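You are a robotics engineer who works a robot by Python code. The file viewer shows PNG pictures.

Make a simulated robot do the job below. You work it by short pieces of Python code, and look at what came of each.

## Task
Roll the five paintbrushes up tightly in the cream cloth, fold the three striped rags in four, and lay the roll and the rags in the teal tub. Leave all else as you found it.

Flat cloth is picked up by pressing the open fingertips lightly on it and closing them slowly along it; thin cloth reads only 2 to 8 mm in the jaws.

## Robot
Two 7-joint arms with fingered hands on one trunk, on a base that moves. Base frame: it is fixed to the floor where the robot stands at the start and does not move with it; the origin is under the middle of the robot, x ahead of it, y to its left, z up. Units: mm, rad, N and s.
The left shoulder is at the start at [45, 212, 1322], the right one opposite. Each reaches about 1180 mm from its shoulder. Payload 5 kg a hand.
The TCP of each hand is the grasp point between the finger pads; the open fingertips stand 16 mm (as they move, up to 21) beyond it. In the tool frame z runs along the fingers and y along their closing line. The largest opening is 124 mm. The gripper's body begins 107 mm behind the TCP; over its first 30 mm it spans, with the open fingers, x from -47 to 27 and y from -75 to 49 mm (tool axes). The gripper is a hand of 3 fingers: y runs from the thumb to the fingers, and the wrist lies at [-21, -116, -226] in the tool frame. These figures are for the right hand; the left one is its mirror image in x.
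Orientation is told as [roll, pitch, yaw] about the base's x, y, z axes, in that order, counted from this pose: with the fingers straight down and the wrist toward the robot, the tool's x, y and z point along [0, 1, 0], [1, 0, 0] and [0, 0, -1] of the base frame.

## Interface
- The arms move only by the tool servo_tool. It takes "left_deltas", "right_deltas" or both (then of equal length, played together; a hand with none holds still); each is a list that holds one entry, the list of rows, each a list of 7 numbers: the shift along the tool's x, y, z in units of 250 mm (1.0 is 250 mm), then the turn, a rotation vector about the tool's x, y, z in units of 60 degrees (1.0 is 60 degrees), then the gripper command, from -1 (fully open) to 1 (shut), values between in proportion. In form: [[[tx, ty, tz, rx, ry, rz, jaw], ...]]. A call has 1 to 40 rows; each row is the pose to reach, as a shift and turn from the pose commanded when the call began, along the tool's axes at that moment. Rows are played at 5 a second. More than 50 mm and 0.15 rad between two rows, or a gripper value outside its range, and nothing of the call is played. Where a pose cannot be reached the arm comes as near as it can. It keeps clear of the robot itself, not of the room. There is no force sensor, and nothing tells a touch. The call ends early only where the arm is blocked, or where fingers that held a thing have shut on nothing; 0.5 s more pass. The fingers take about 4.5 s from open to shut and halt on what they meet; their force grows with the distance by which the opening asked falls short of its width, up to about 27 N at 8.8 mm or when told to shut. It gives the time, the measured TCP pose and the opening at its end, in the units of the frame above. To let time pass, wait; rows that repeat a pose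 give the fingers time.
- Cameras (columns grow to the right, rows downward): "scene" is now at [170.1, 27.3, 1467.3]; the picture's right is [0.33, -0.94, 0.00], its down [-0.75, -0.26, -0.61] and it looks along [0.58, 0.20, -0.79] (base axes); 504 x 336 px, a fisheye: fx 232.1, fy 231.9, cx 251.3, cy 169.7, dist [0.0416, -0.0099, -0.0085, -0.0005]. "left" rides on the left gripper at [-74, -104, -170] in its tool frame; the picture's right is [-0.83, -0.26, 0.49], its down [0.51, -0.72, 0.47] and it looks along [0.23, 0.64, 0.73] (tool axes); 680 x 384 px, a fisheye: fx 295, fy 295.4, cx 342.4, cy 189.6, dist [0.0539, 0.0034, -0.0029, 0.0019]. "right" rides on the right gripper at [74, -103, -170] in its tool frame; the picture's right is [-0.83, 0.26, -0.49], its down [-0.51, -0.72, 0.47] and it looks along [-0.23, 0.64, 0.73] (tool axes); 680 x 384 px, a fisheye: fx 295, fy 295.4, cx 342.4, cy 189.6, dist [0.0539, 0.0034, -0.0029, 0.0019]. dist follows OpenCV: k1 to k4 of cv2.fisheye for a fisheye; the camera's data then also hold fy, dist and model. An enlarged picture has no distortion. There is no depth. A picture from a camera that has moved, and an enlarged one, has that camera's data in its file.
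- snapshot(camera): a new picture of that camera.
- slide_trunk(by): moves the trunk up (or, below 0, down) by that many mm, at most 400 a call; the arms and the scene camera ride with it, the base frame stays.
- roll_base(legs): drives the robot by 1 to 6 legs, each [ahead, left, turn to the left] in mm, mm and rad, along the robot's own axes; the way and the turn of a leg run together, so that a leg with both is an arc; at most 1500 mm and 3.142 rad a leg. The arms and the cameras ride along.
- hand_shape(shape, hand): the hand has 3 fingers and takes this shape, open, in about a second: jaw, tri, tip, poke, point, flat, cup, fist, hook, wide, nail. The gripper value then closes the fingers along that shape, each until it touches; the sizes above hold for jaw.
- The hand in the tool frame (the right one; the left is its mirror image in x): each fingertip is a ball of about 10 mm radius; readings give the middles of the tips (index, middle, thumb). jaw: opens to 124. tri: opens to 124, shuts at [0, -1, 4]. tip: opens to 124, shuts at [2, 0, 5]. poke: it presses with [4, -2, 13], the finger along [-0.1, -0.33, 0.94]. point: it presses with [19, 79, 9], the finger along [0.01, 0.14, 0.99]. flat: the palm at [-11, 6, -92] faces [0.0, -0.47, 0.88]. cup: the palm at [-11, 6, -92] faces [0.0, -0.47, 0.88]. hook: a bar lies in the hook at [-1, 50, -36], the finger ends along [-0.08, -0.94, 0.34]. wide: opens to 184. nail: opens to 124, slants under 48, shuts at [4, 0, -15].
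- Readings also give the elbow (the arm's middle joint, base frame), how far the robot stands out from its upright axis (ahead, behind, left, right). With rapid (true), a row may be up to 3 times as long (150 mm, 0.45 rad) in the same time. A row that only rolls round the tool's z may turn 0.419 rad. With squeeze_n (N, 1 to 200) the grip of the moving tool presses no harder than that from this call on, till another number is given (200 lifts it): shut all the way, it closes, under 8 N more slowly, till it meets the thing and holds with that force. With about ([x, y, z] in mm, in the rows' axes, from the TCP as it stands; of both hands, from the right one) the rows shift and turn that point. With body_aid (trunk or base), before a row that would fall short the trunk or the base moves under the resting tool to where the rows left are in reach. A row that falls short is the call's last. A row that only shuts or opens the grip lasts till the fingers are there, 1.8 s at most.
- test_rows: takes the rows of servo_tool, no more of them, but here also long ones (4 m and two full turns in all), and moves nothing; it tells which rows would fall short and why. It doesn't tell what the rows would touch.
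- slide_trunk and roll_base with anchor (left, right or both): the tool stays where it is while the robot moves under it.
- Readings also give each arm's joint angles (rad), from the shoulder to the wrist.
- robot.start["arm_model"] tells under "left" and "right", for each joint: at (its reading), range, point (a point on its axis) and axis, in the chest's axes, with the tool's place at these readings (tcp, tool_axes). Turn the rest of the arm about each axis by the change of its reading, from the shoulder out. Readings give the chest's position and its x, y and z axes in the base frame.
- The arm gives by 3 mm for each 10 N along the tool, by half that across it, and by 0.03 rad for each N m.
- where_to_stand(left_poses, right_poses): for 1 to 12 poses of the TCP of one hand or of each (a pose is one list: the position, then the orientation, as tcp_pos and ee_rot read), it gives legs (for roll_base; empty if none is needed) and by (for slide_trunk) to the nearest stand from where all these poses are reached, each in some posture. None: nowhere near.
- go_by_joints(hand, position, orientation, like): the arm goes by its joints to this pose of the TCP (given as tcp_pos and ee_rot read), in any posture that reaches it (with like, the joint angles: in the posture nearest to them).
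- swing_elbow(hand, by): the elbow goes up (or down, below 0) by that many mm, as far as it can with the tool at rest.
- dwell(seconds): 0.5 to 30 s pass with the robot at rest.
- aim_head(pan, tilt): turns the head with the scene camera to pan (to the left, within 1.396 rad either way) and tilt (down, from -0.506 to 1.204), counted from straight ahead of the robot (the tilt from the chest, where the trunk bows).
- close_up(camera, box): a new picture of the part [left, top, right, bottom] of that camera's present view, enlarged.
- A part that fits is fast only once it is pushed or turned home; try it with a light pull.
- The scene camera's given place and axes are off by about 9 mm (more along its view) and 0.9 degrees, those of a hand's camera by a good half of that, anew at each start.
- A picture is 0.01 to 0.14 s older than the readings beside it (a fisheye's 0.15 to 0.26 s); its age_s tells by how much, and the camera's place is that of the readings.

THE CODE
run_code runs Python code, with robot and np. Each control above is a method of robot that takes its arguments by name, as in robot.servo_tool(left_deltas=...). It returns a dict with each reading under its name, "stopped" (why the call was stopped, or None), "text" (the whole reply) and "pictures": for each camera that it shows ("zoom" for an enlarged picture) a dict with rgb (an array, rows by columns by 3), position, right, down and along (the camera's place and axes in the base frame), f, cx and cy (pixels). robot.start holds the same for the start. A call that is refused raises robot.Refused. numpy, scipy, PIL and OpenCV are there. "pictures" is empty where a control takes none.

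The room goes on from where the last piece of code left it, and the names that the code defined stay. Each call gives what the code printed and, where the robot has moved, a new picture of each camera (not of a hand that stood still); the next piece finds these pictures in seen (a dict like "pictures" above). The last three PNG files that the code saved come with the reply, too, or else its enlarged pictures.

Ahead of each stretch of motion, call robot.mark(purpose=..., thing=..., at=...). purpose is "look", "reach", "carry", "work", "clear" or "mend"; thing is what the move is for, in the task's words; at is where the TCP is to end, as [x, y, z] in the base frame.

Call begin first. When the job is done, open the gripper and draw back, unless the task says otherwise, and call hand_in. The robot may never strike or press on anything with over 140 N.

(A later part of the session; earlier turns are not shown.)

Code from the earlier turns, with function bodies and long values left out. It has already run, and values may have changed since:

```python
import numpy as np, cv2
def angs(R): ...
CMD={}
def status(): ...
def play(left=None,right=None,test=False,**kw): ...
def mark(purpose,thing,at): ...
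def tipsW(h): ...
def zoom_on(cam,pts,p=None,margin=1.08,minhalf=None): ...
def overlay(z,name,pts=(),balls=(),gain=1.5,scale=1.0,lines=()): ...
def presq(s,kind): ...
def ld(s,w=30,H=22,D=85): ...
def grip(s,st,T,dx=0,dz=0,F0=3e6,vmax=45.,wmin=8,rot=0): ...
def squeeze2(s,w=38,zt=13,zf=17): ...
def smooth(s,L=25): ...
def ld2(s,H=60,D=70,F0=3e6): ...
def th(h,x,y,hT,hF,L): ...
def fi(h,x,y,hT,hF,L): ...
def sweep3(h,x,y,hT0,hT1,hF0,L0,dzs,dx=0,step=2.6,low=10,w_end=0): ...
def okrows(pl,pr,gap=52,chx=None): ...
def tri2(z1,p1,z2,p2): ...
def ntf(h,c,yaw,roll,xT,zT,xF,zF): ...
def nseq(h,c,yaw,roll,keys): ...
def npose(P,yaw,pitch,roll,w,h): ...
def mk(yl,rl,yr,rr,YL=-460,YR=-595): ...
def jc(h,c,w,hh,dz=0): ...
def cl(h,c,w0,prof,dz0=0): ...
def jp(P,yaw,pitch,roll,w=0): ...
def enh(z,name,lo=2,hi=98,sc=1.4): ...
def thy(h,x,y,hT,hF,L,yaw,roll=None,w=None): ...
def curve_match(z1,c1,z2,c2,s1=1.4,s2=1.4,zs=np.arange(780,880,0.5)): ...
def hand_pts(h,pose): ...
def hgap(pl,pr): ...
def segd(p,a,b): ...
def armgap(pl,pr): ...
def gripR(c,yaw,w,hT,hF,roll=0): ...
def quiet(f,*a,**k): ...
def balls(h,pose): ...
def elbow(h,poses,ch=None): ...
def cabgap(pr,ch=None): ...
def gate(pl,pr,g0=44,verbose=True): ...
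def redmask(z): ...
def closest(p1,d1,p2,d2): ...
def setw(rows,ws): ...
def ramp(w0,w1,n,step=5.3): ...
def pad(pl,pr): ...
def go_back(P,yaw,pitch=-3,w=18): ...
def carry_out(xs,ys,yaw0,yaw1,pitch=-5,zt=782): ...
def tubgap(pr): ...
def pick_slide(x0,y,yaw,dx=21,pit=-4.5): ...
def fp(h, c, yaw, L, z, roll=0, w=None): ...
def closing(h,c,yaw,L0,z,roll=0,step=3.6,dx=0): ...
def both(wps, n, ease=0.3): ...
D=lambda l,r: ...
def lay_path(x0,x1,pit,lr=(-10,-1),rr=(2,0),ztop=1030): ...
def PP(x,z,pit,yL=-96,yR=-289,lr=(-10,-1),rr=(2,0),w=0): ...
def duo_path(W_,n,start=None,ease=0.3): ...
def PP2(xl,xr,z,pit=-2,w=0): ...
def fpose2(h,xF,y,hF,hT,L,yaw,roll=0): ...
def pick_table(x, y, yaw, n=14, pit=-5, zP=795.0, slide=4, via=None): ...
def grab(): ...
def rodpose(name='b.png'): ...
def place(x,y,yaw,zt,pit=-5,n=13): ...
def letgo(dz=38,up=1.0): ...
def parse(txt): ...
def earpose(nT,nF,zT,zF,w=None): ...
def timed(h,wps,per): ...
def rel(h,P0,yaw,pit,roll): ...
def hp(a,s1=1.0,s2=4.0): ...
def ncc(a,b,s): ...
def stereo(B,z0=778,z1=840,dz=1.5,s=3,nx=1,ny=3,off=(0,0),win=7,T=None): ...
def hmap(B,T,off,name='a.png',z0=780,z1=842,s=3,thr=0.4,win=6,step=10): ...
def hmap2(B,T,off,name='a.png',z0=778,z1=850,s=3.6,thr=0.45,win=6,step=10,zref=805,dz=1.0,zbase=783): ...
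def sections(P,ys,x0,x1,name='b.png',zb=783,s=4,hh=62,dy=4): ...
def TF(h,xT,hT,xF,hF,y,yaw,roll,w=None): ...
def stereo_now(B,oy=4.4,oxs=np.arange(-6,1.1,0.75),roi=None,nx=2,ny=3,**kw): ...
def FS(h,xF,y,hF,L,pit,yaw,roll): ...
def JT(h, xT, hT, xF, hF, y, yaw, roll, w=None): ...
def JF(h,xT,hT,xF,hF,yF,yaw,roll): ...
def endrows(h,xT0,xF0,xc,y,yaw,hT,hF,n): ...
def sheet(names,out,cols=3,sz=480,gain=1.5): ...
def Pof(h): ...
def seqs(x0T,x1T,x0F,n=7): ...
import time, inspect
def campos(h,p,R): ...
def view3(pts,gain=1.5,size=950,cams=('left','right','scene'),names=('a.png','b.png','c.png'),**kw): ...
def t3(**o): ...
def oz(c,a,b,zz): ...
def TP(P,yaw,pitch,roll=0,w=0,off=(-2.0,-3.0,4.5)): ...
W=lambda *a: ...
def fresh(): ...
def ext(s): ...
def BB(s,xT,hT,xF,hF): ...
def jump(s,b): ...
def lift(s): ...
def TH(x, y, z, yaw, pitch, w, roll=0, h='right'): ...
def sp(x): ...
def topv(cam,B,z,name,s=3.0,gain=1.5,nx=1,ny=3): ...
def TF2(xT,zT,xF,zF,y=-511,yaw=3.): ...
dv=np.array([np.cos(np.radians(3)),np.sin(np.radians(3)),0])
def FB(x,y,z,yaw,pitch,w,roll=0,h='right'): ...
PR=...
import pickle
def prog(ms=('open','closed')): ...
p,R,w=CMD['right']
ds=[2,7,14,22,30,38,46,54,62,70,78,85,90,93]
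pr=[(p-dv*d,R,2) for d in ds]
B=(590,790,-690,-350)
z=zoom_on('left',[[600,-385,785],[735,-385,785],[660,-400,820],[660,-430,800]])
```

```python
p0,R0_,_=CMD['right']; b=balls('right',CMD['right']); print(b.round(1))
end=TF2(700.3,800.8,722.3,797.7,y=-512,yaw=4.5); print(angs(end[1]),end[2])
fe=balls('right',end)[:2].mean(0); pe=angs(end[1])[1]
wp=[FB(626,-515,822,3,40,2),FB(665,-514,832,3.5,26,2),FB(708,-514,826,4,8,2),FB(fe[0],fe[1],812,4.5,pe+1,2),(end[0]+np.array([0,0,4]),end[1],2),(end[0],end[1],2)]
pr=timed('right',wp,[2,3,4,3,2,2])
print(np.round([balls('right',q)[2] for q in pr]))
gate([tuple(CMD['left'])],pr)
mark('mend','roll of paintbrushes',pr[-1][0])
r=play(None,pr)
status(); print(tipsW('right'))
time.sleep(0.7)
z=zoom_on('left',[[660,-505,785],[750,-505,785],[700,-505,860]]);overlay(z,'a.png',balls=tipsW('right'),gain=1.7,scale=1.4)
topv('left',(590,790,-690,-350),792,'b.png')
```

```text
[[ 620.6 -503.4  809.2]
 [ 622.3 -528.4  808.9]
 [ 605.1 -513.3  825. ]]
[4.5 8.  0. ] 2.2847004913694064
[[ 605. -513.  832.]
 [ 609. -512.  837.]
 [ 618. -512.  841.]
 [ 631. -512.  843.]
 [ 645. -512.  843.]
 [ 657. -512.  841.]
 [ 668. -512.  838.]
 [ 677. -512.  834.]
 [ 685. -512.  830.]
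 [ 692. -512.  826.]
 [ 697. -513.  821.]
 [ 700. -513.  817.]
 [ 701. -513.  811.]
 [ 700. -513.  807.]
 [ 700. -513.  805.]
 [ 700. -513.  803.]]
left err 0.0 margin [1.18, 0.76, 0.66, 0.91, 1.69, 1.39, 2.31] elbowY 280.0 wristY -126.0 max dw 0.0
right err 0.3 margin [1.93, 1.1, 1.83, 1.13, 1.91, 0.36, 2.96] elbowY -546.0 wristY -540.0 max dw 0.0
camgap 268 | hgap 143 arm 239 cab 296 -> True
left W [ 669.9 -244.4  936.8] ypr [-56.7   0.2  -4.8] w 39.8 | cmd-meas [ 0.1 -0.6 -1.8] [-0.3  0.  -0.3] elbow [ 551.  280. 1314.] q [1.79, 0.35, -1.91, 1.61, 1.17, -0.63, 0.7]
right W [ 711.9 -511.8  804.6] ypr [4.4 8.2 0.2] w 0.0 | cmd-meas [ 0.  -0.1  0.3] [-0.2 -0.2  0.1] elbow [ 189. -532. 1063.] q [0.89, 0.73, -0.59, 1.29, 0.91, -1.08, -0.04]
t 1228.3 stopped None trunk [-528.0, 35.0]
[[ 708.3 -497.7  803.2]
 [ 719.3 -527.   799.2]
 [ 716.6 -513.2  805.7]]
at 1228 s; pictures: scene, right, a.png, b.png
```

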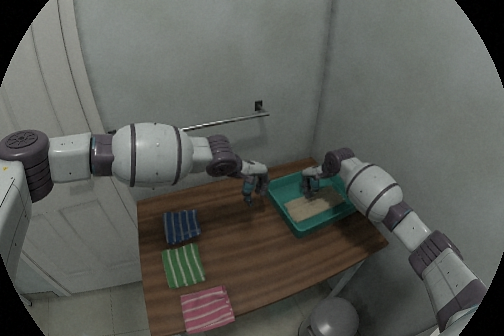

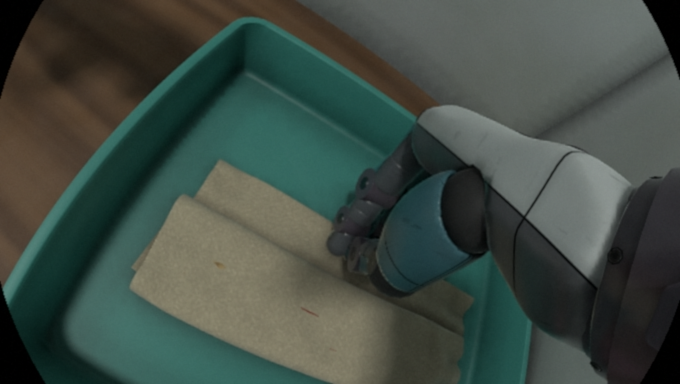

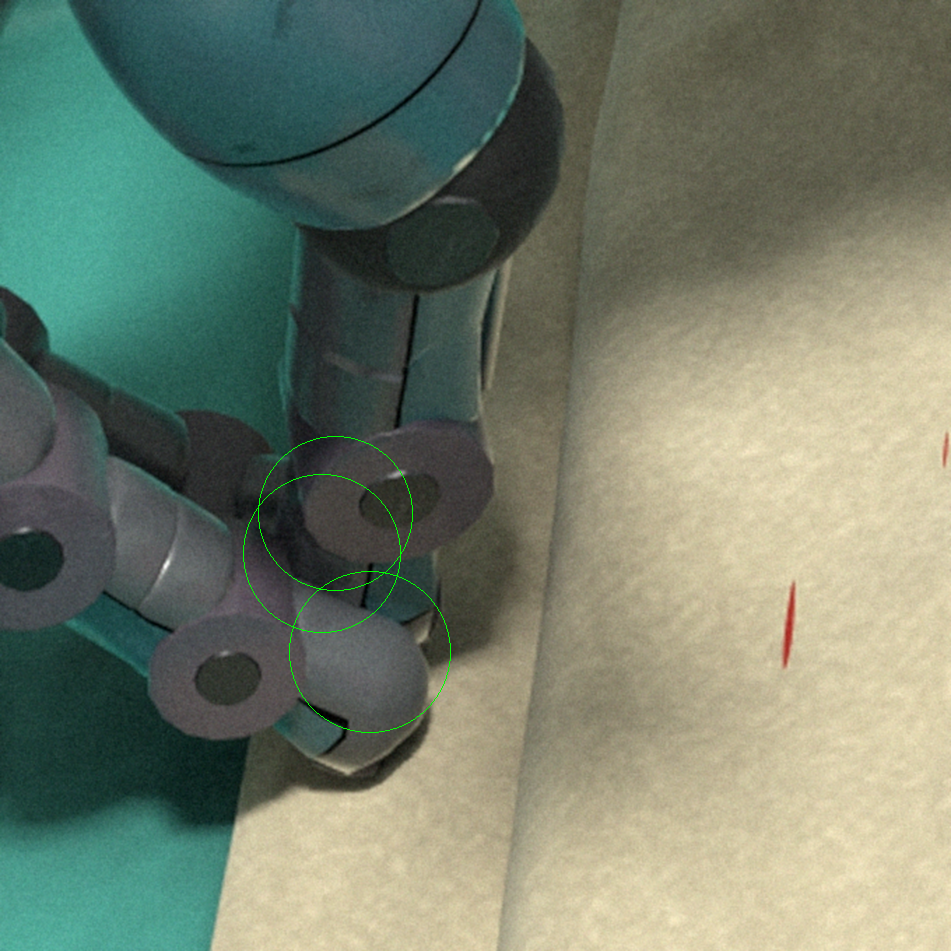

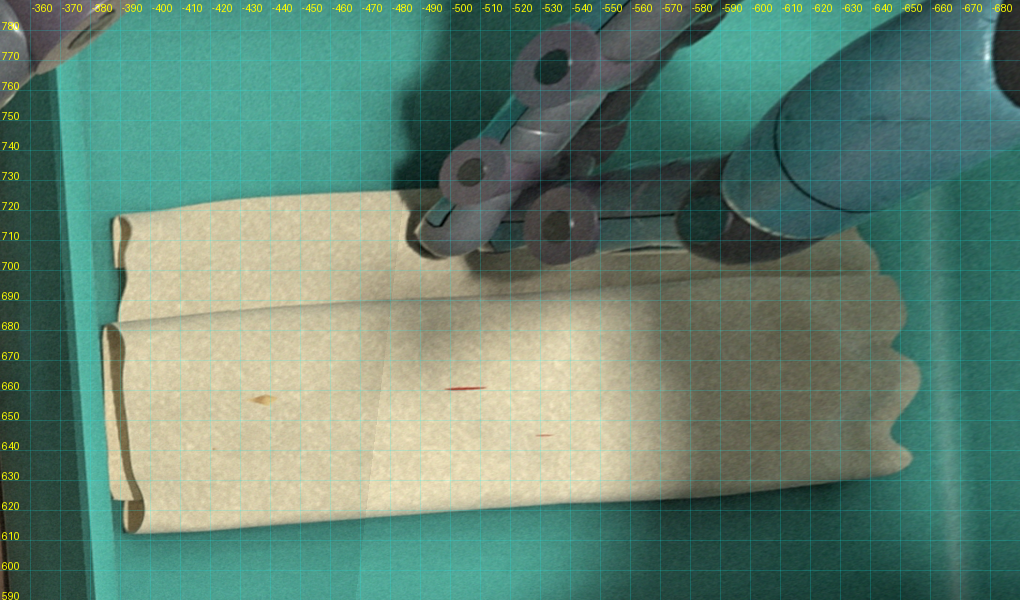

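```python
seq=[(697.5,801.3,725.5,797.8),(694.5,801,726.5,797.4),(694,800.8,727,797.0),(692,800.5,727,796.6),(688,800.3,727,796.5),(684,800.3,727,796.5),(680,800.3,727,796.5),(676,800.3,727,796.5),(672,800.3,727,796.5),(670,800.3,727,796.5)]
pr=[TF2(*q,y=-512,yaw=4.5) for q in seq]
print([round(float(q[2]),1) for q in pr])
mark('mend','roll of paintbrushes',pr[-1][0])
r=play(None,pr)
status(); print(tipsW('right'))
time.sleep(1.0)
topv('left',(580,780,-690,-350),795,'a.png')
z=zoom_on('left',[[600,-505,785],[750,-505,785],[680,-505,860]]);overlay(z,'b.png',balls=tipsW('right'),gain=1.6,scale=1.3)
z=zoom_on('left',[[595,-385,785],[735,-385,785],[660,-400,820],[660,-430,800]]);overlay(z,'c.png',gain=1.5,scale=1.4)
```

```text
[8.3, 12.3, 13.3, 15.3, 19.3, 23.3, 27.3, 31.3, 35.3, 37.3]
left W [ 669.4 -244.2  937. ] ypr [-56.7   0.2  -4.8] w 39.8 | cmd-meas [ 0.6 -0.8 -2. ] [-0.3  0.  -0.3] elbow [ 551.  279. 1314.] q [1.78, 0.35, -1.91, 1.61, 1.17, -0.63, 0.7]
right W [ 699.  -511.2  805.2] ypr [ 4.4  3.6 -0.1] w 44.5 | cmd-meas [-0.2 -0.7 -1.1] [0.1 0.2 0.1] elbow [ 157. -541. 1057.] q [0.81, 0.77, -0.56, 1.37, 0.9, -0.99, -0.01]
t 1230.8 stopped None trunk [-528.0, 35.0]
[[ 730.7 -500.8  799.5]
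 [ 727.9 -524.3  800.3]
 [ 662.5 -514.6  802.7]]
at 1232 s; pictures: scene, right, a.png, b.png, c.png
```

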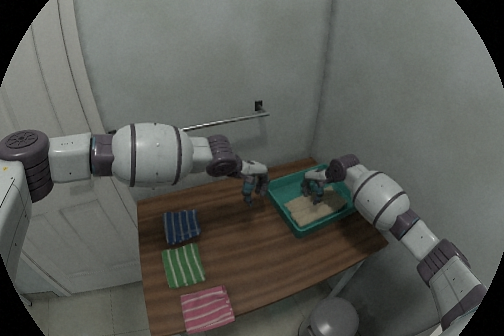

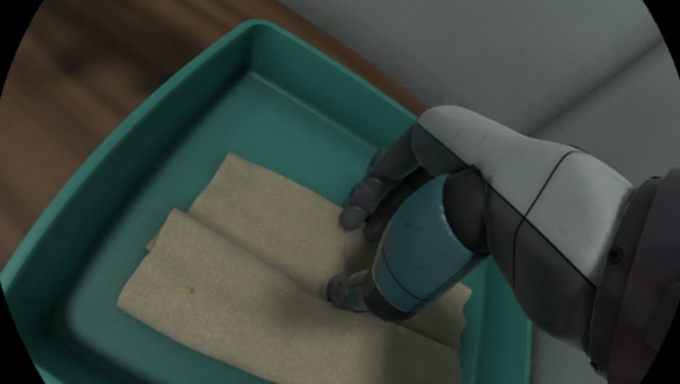

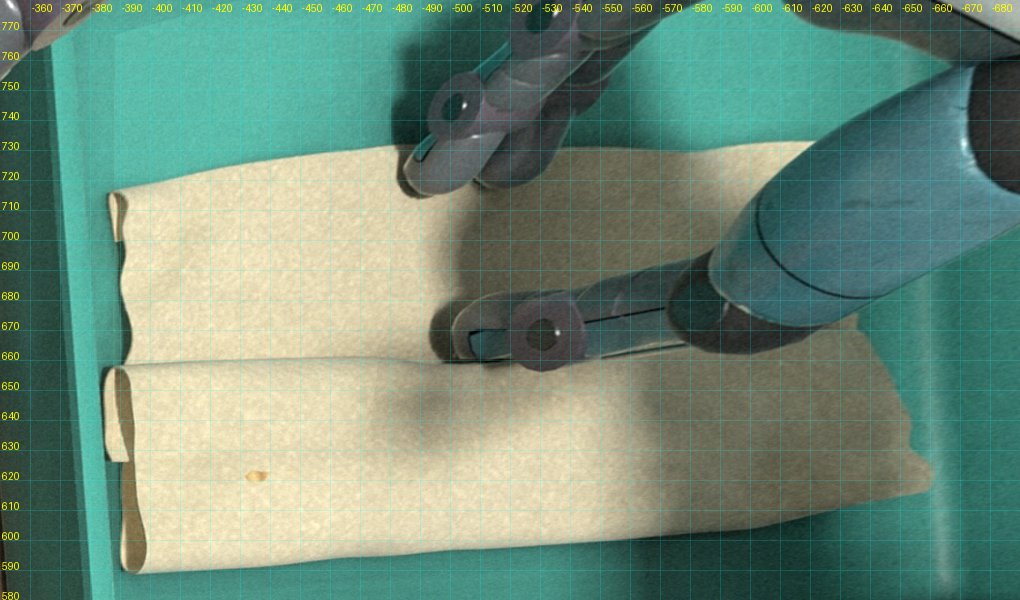

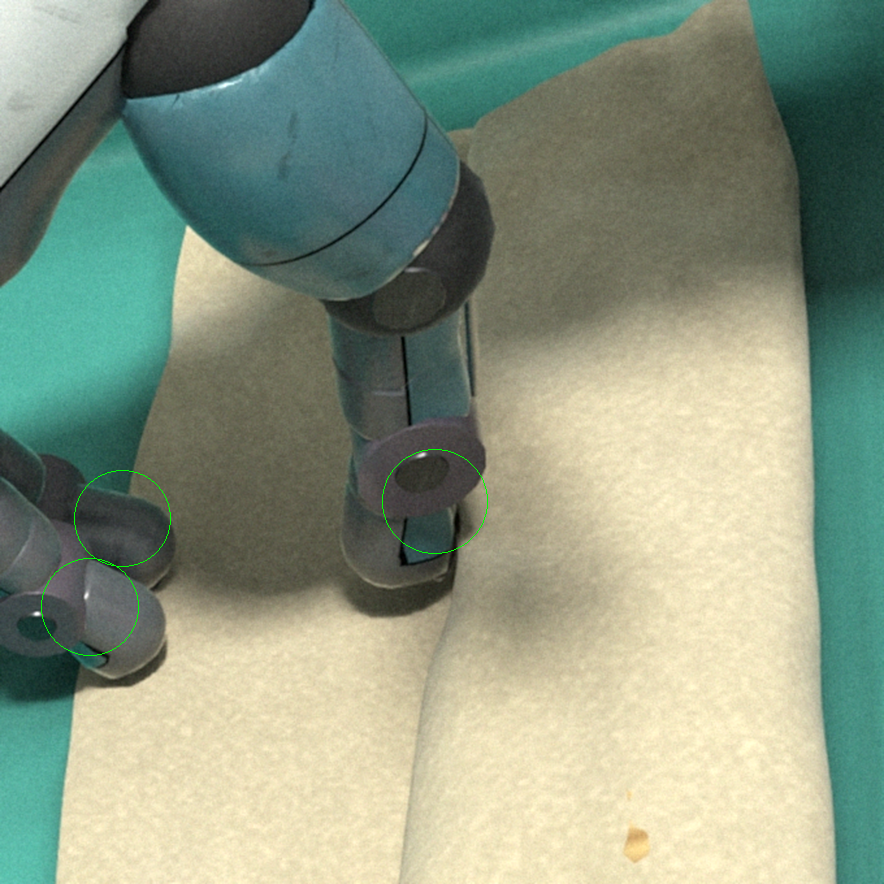

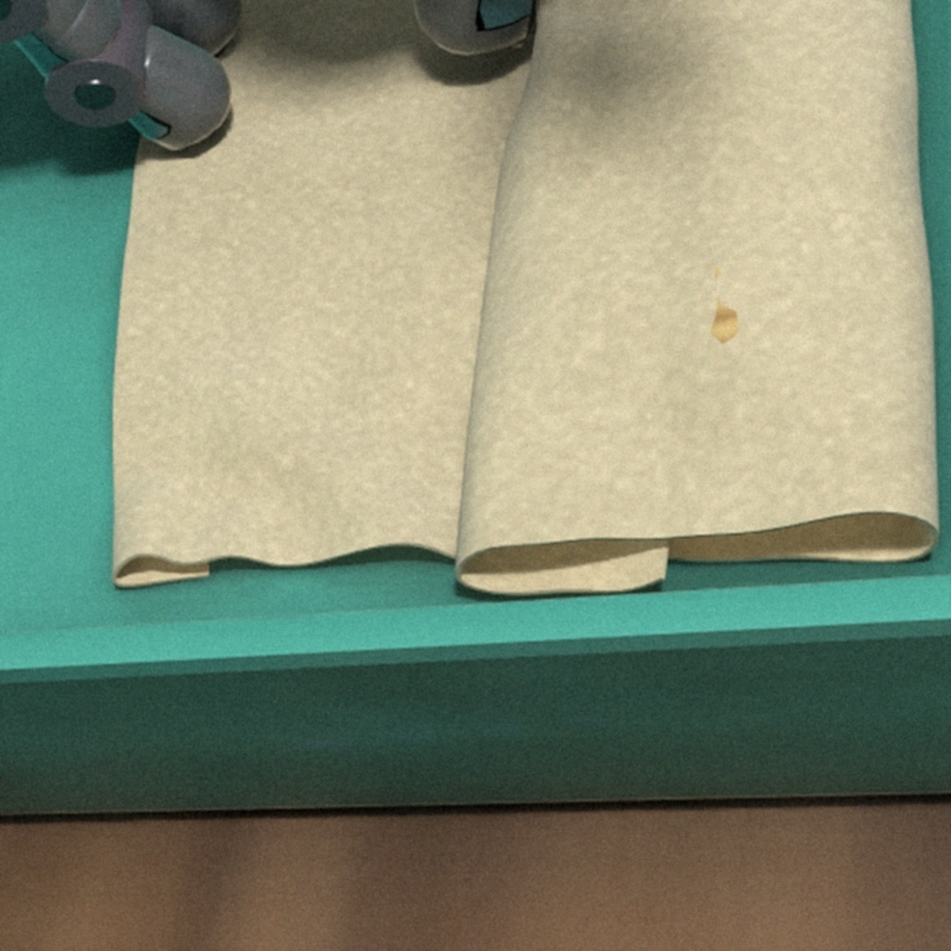

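```python
ts=[0.04,0.14,0.27,0.41,0.55,0.69,0.82,0.93,1.0]
pr=[TF2(670+11*t,800.3,727+50*t,796.6,y=-512+3*t,yaw=4.5) for t in ts]
print([round(float(q[2]),1) for q in pr])
mark('mend','roll of paintbrushes',pr[-1][0])
r=play(None,pr)
status(); print(tipsW('right'))
time.sleep(1.0)
topv('left',(590,820,-690,-350),793,'a.png')
z=zoom_on('right',[[600,-385,785],[790,-385,785],[700,-520,785],[600,-650,785]]);overlay(z,'b.png',gain=1.6,scale=1.3)
z=zoom_on('left',[[595,-385,785],[735,-385,785],[660,-400,820],[660,-430,800]]);overlay(z,'c.png',gain=1.5,scale=1.4)
```

```text
[38.9, 42.8, 47.8, 53.3, 58.8, 64.3, 69.3, 73.6, 76.4]
left W [ 669.8 -244.3  937. ] ypr [-56.7   0.2  -4.8] w 39.8 | cmd-meas [ 0.2 -0.7 -2. ] [-0.3  0.  -0.3] elbow [ 551.  280. 1314.] q [1.79, 0.35, -1.91, 1.61, 1.17, -0.63, 0.7]
right W [ 729.4 -508.7  804.8] ypr [4.3 2.1 0.2] w 80.2 | cmd-meas [-0.2 -0.3 -0.7] [-0.2  0.1  0.2] elbow [ 182. -527. 1054.] q [0.85, 0.72, -0.56, 1.29, 0.9, -0.97, -0.04]
t 1234.2 stopped None trunk [-528.0, 35.0]
[[ 777.7 -496.8  798.7]
 [ 782.3 -520.1  799.4]
 [ 676.5 -512.9  803.9]]
at 1235 s; pictures: scene, right, a.png, b.png, c.png
```

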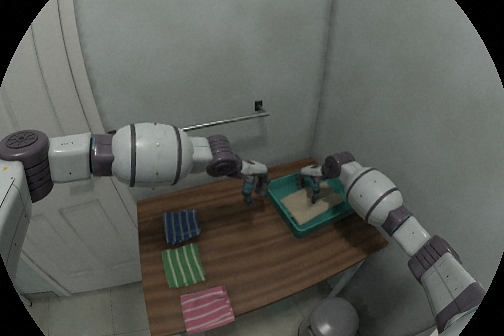

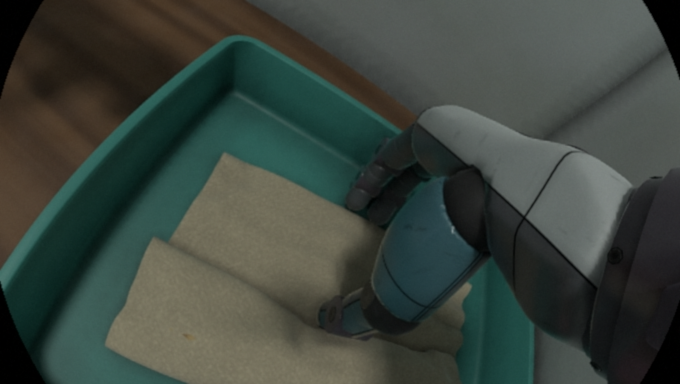

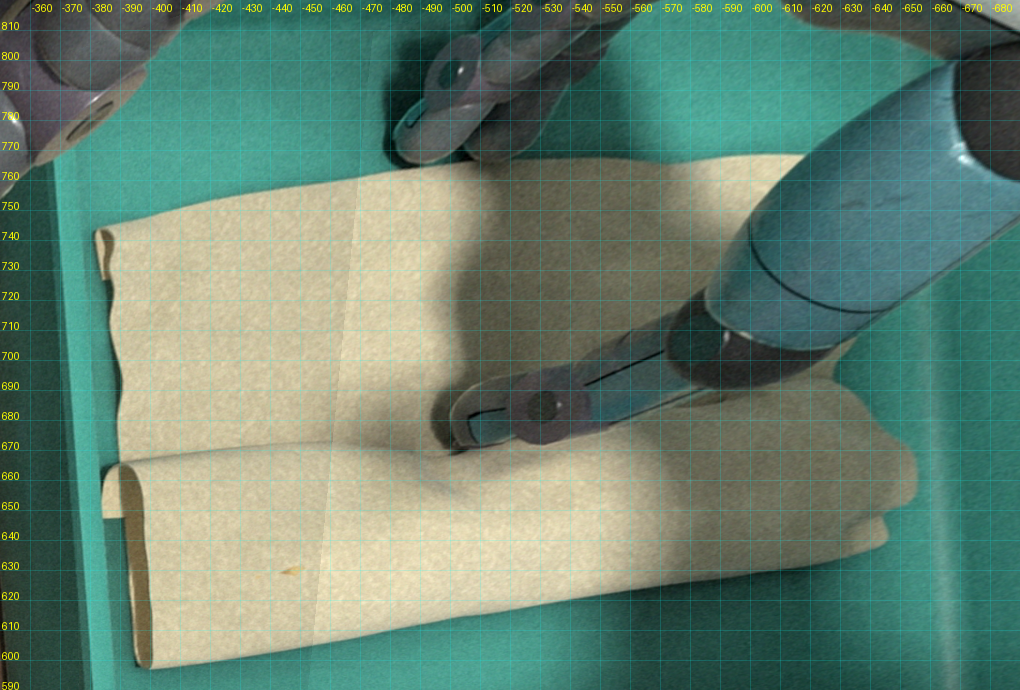

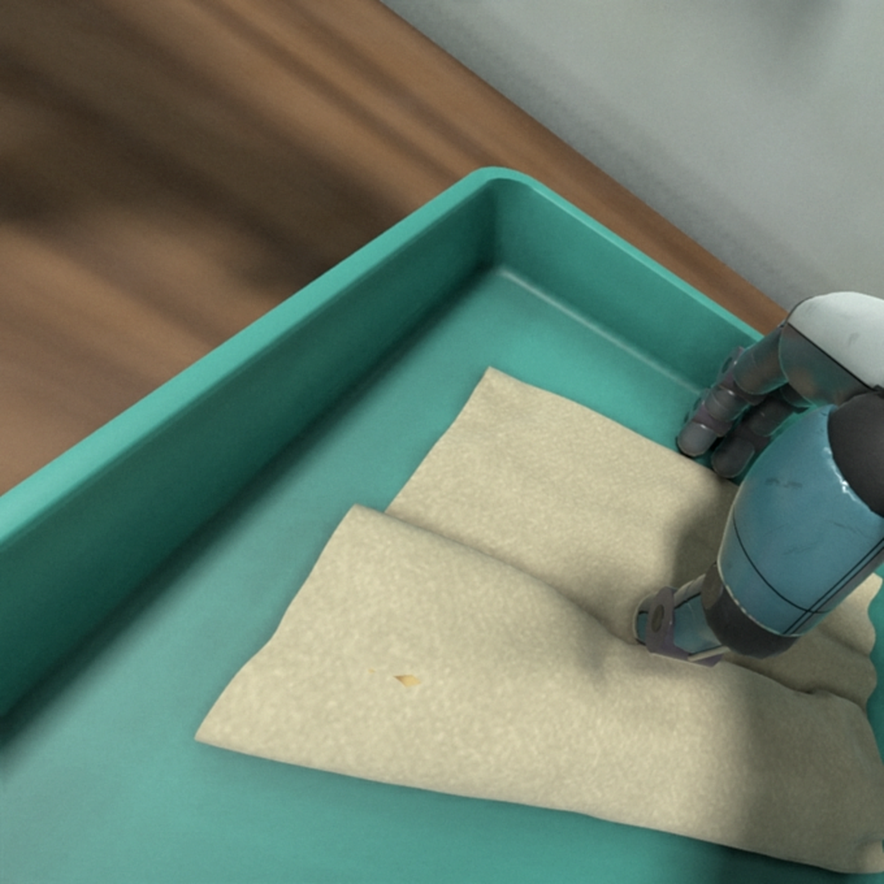

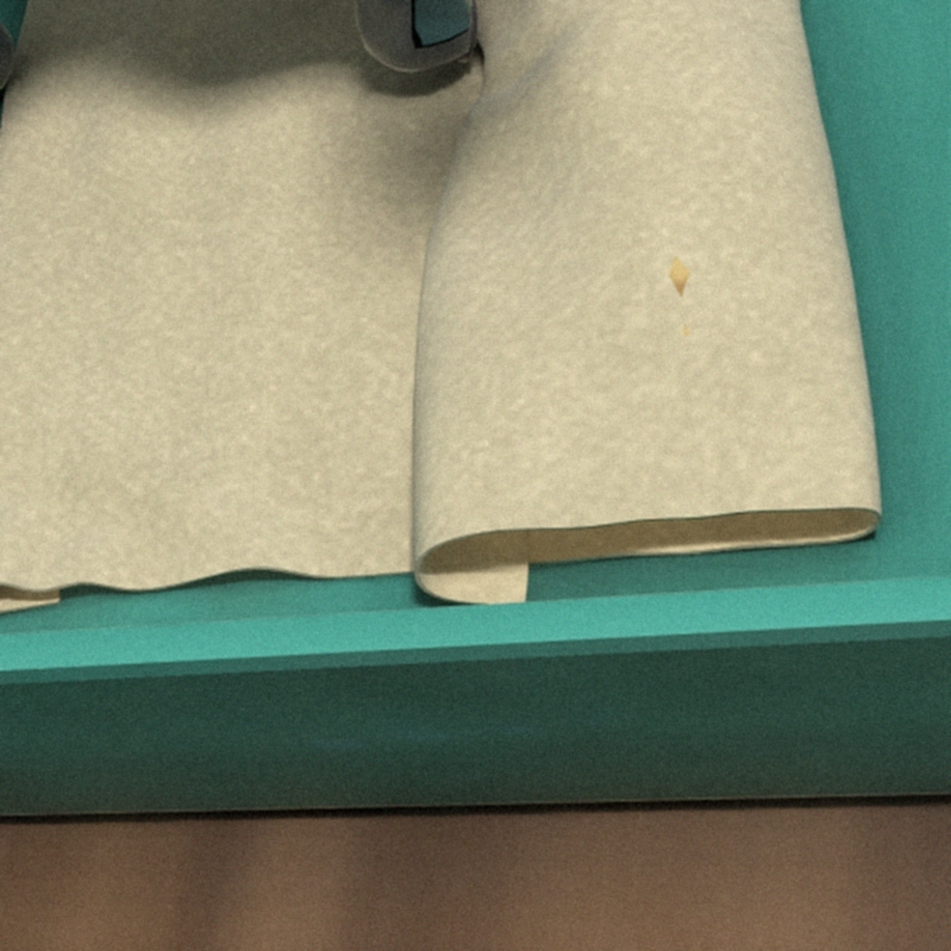

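```python
B=(590,720,-670,-370)
T,Pc=stereo_now(B,oy=4.2,oxs=np.arange(-4.5,1.1,0.5),s=3.2)
sections(Pc,[-405,-430,-455,-480,-505,-540,-580,-620],590,720)
z=zoom_on('scene',[[595,-385,785],[770,-385,785],[770,-660,785],[620,-660,785]]);overlay(z,'c.png',gain=1.6,scale=1.9)
```

```text
[[565.0, -188.0, 1115.0], [627.0, -440.0, 977.0]]
[(0.607, -4.5), (0.617, -4.0), (0.647, -3.5), (0.713, -3.0), (0.65, -2.5), (0.549, -2.0), (0.522, -1.5), (0.512, -1.0), (0.503, -0.5), (0.501, 0.0), (0.498, 0.5), (0.499, 1.0)]
at 1235 s; pictures: a.png, b.png, c.png
```

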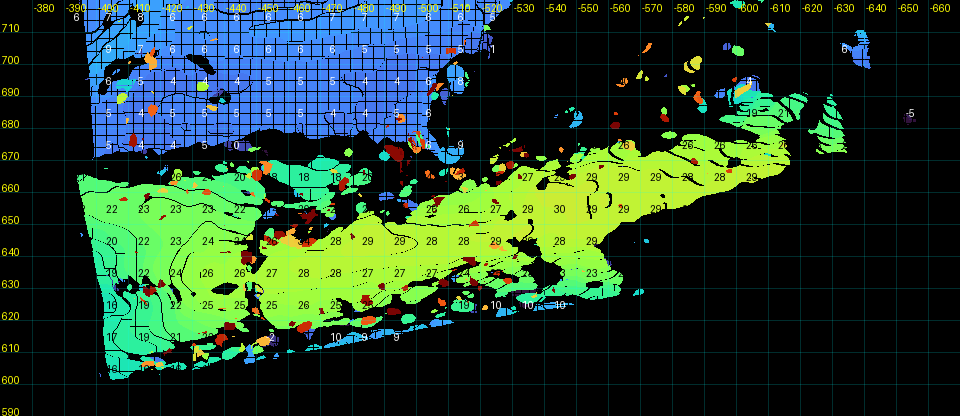

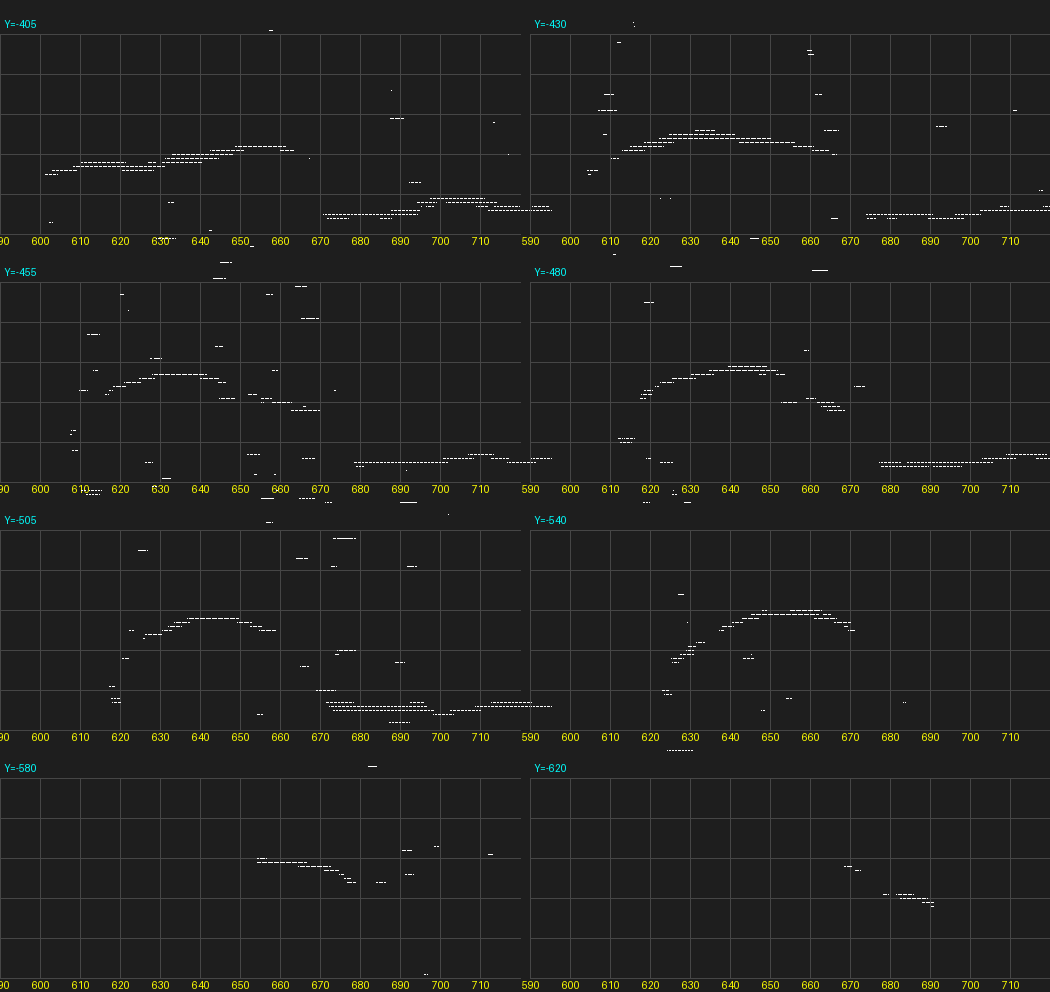

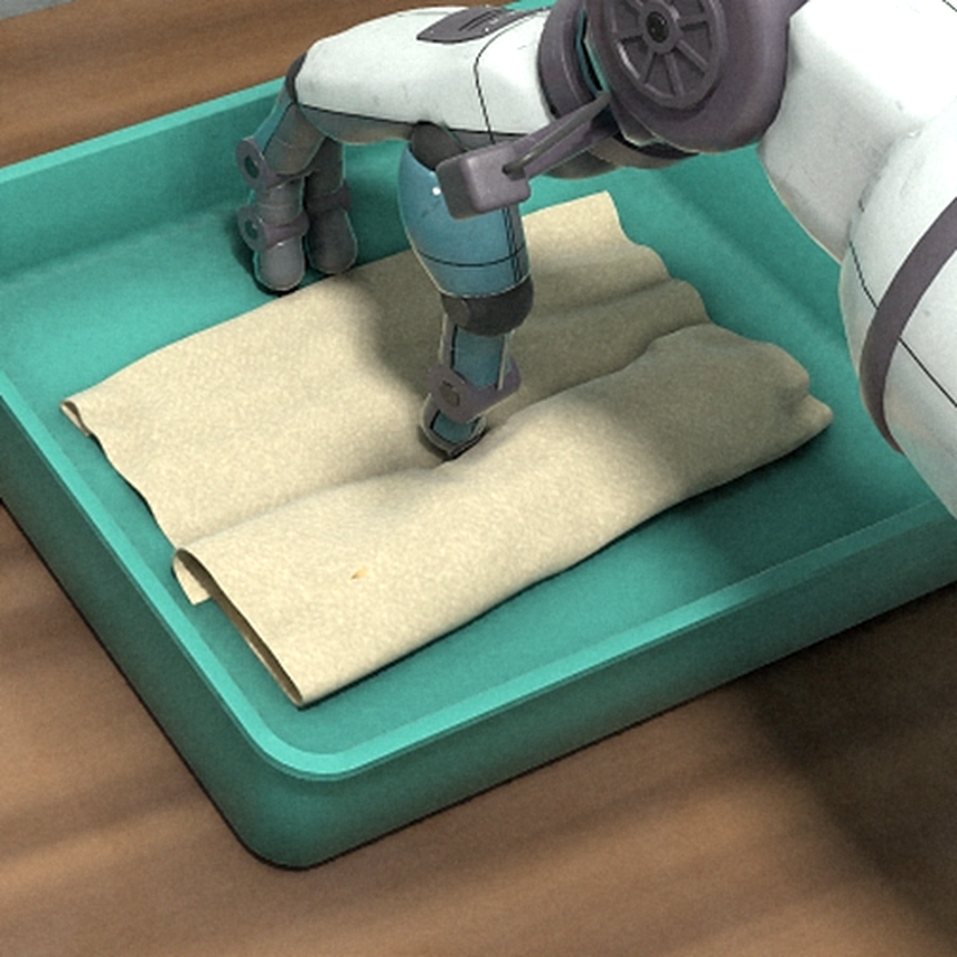

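```python
import time, inspect
status()
```

```text
left W [ 669.8 -244.3  937. ] ypr [-56.7   0.2  -4.8] w 39.8 | cmd-meas [ 0.2 -0.7 -2. ] [-0.3  0.  -0.3] elbow [ 551.  280. 1314.] q [1.79, 0.35, -1.91, 1.61, 1.17, -0.63, 0.7]
right W [ 729.4 -508.7  804.8] ypr [4.3 2.1 0.2] w 80.2 | cmd-meas [-0.2 -0.3 -0.7] [-0.2  0.1  0.2] elbow [ 182. -527. 1054.] q [0.85, 0.72, -0.56, 1.29, 0.9, -0.97, -0.04]
t 1234.2 stopped None trunk [-528.0, 35.0]
at 1235 s; pictures: none, as the robot has not moved
```

```python
pts=[(590,-380,788),(790,-380,788),(590,-660,788),(790,-660,788)]
view3(pts,gain=1.4)
```

```text
at 1235 s; pictures: a.png, b.png, c.png
```

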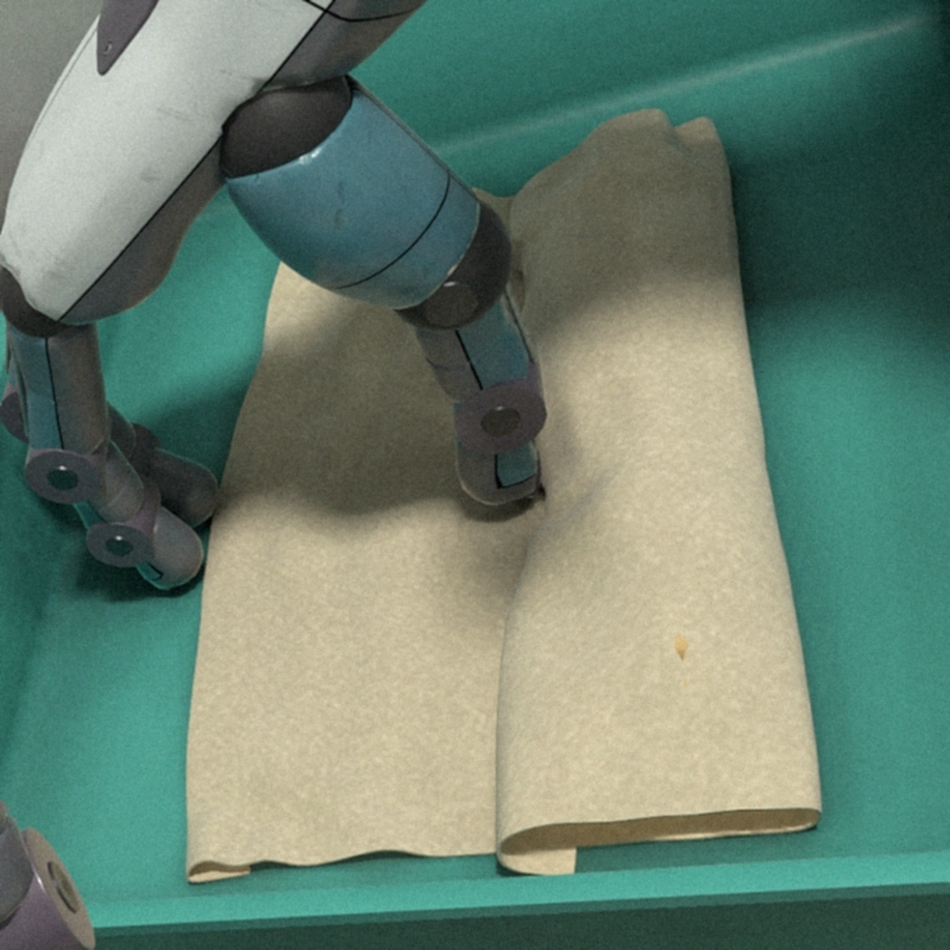

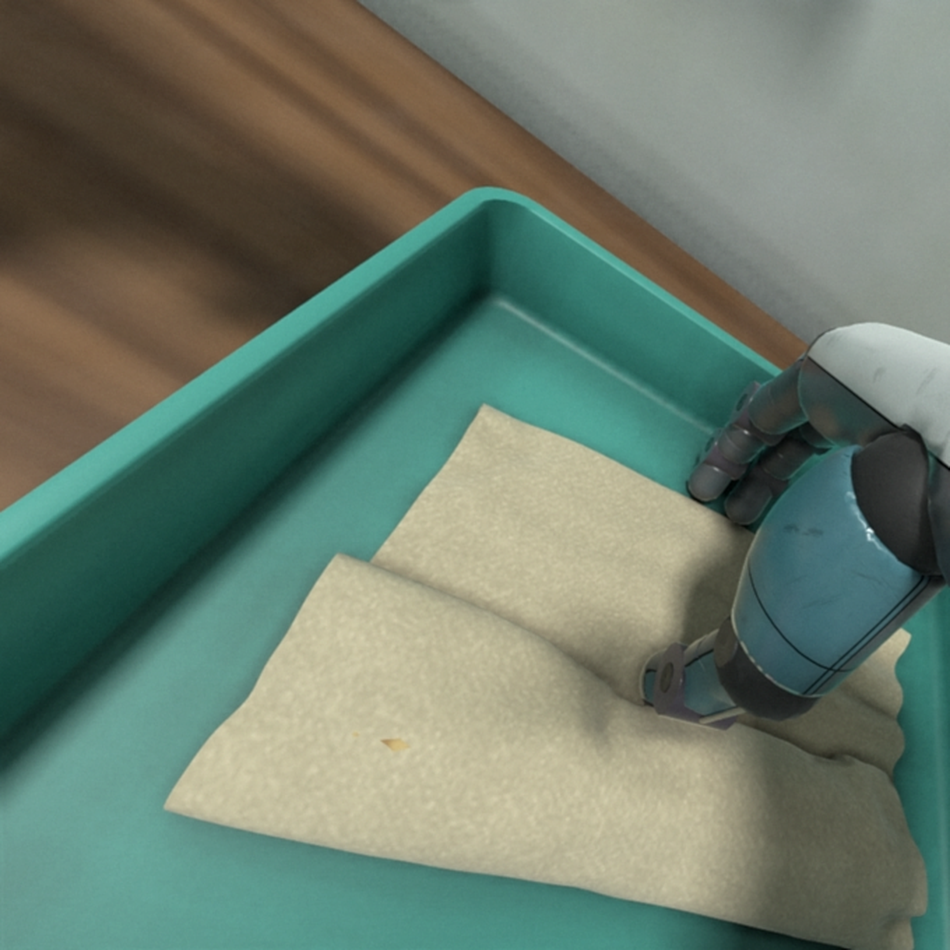

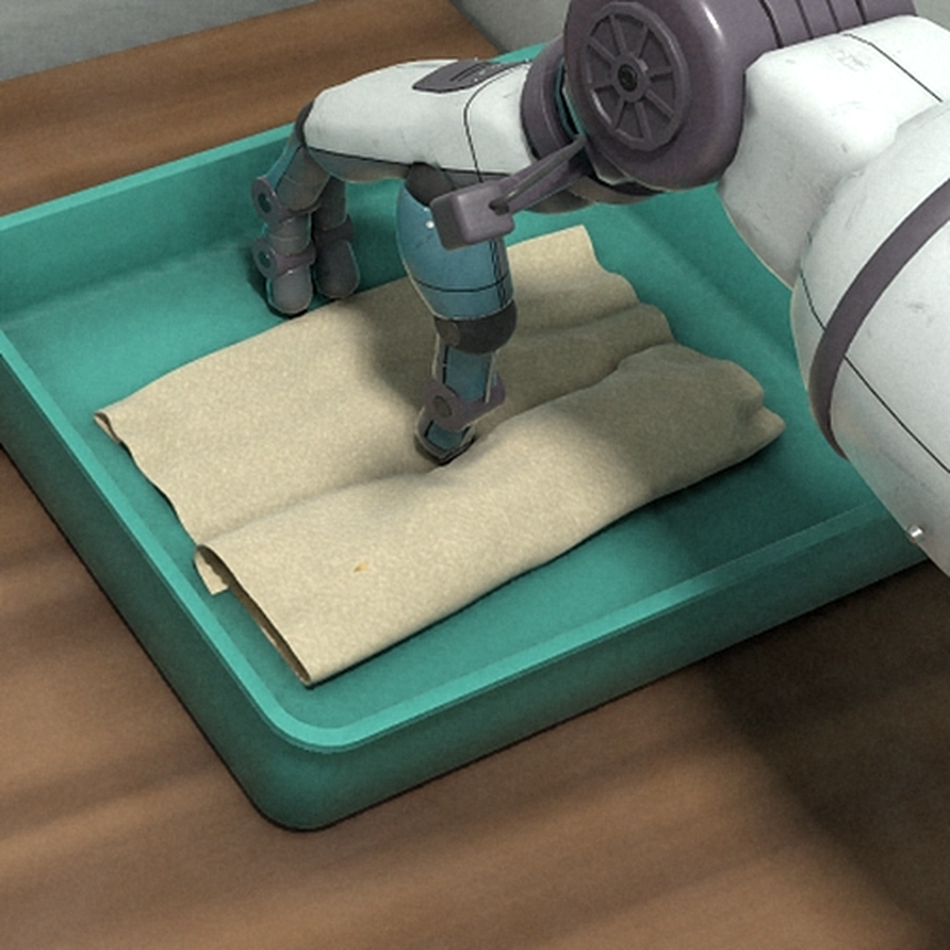

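```python
B=(585,785,-665,-375)
T,Pc=stereo_now(B,oy=4.2,oxs=np.arange(-4.5,1.1,0.5),s=3.2)
sections(Pc,[-405,-435,-465,-490,-550,-580,-605,-630],585,715)
topv('left',B,800,'c.png',s=3.0)
```

```text
[[565.0, -188.0, 1115.0], [627.0, -440.0, 977.0]]
[(0.539, -4.5), (0.55, -4.0), (0.584, -3.5), (0.648, -3.0), (0.591, -2.5), (0.508, -2.0), (0.502, -1.5), (0.508, -1.0), (0.503, -0.5), (0.5, 0.0), (0.502, 0.5), (0.505, 1.0)]
at 1235 s; pictures: a.png, b.png, c.png
```

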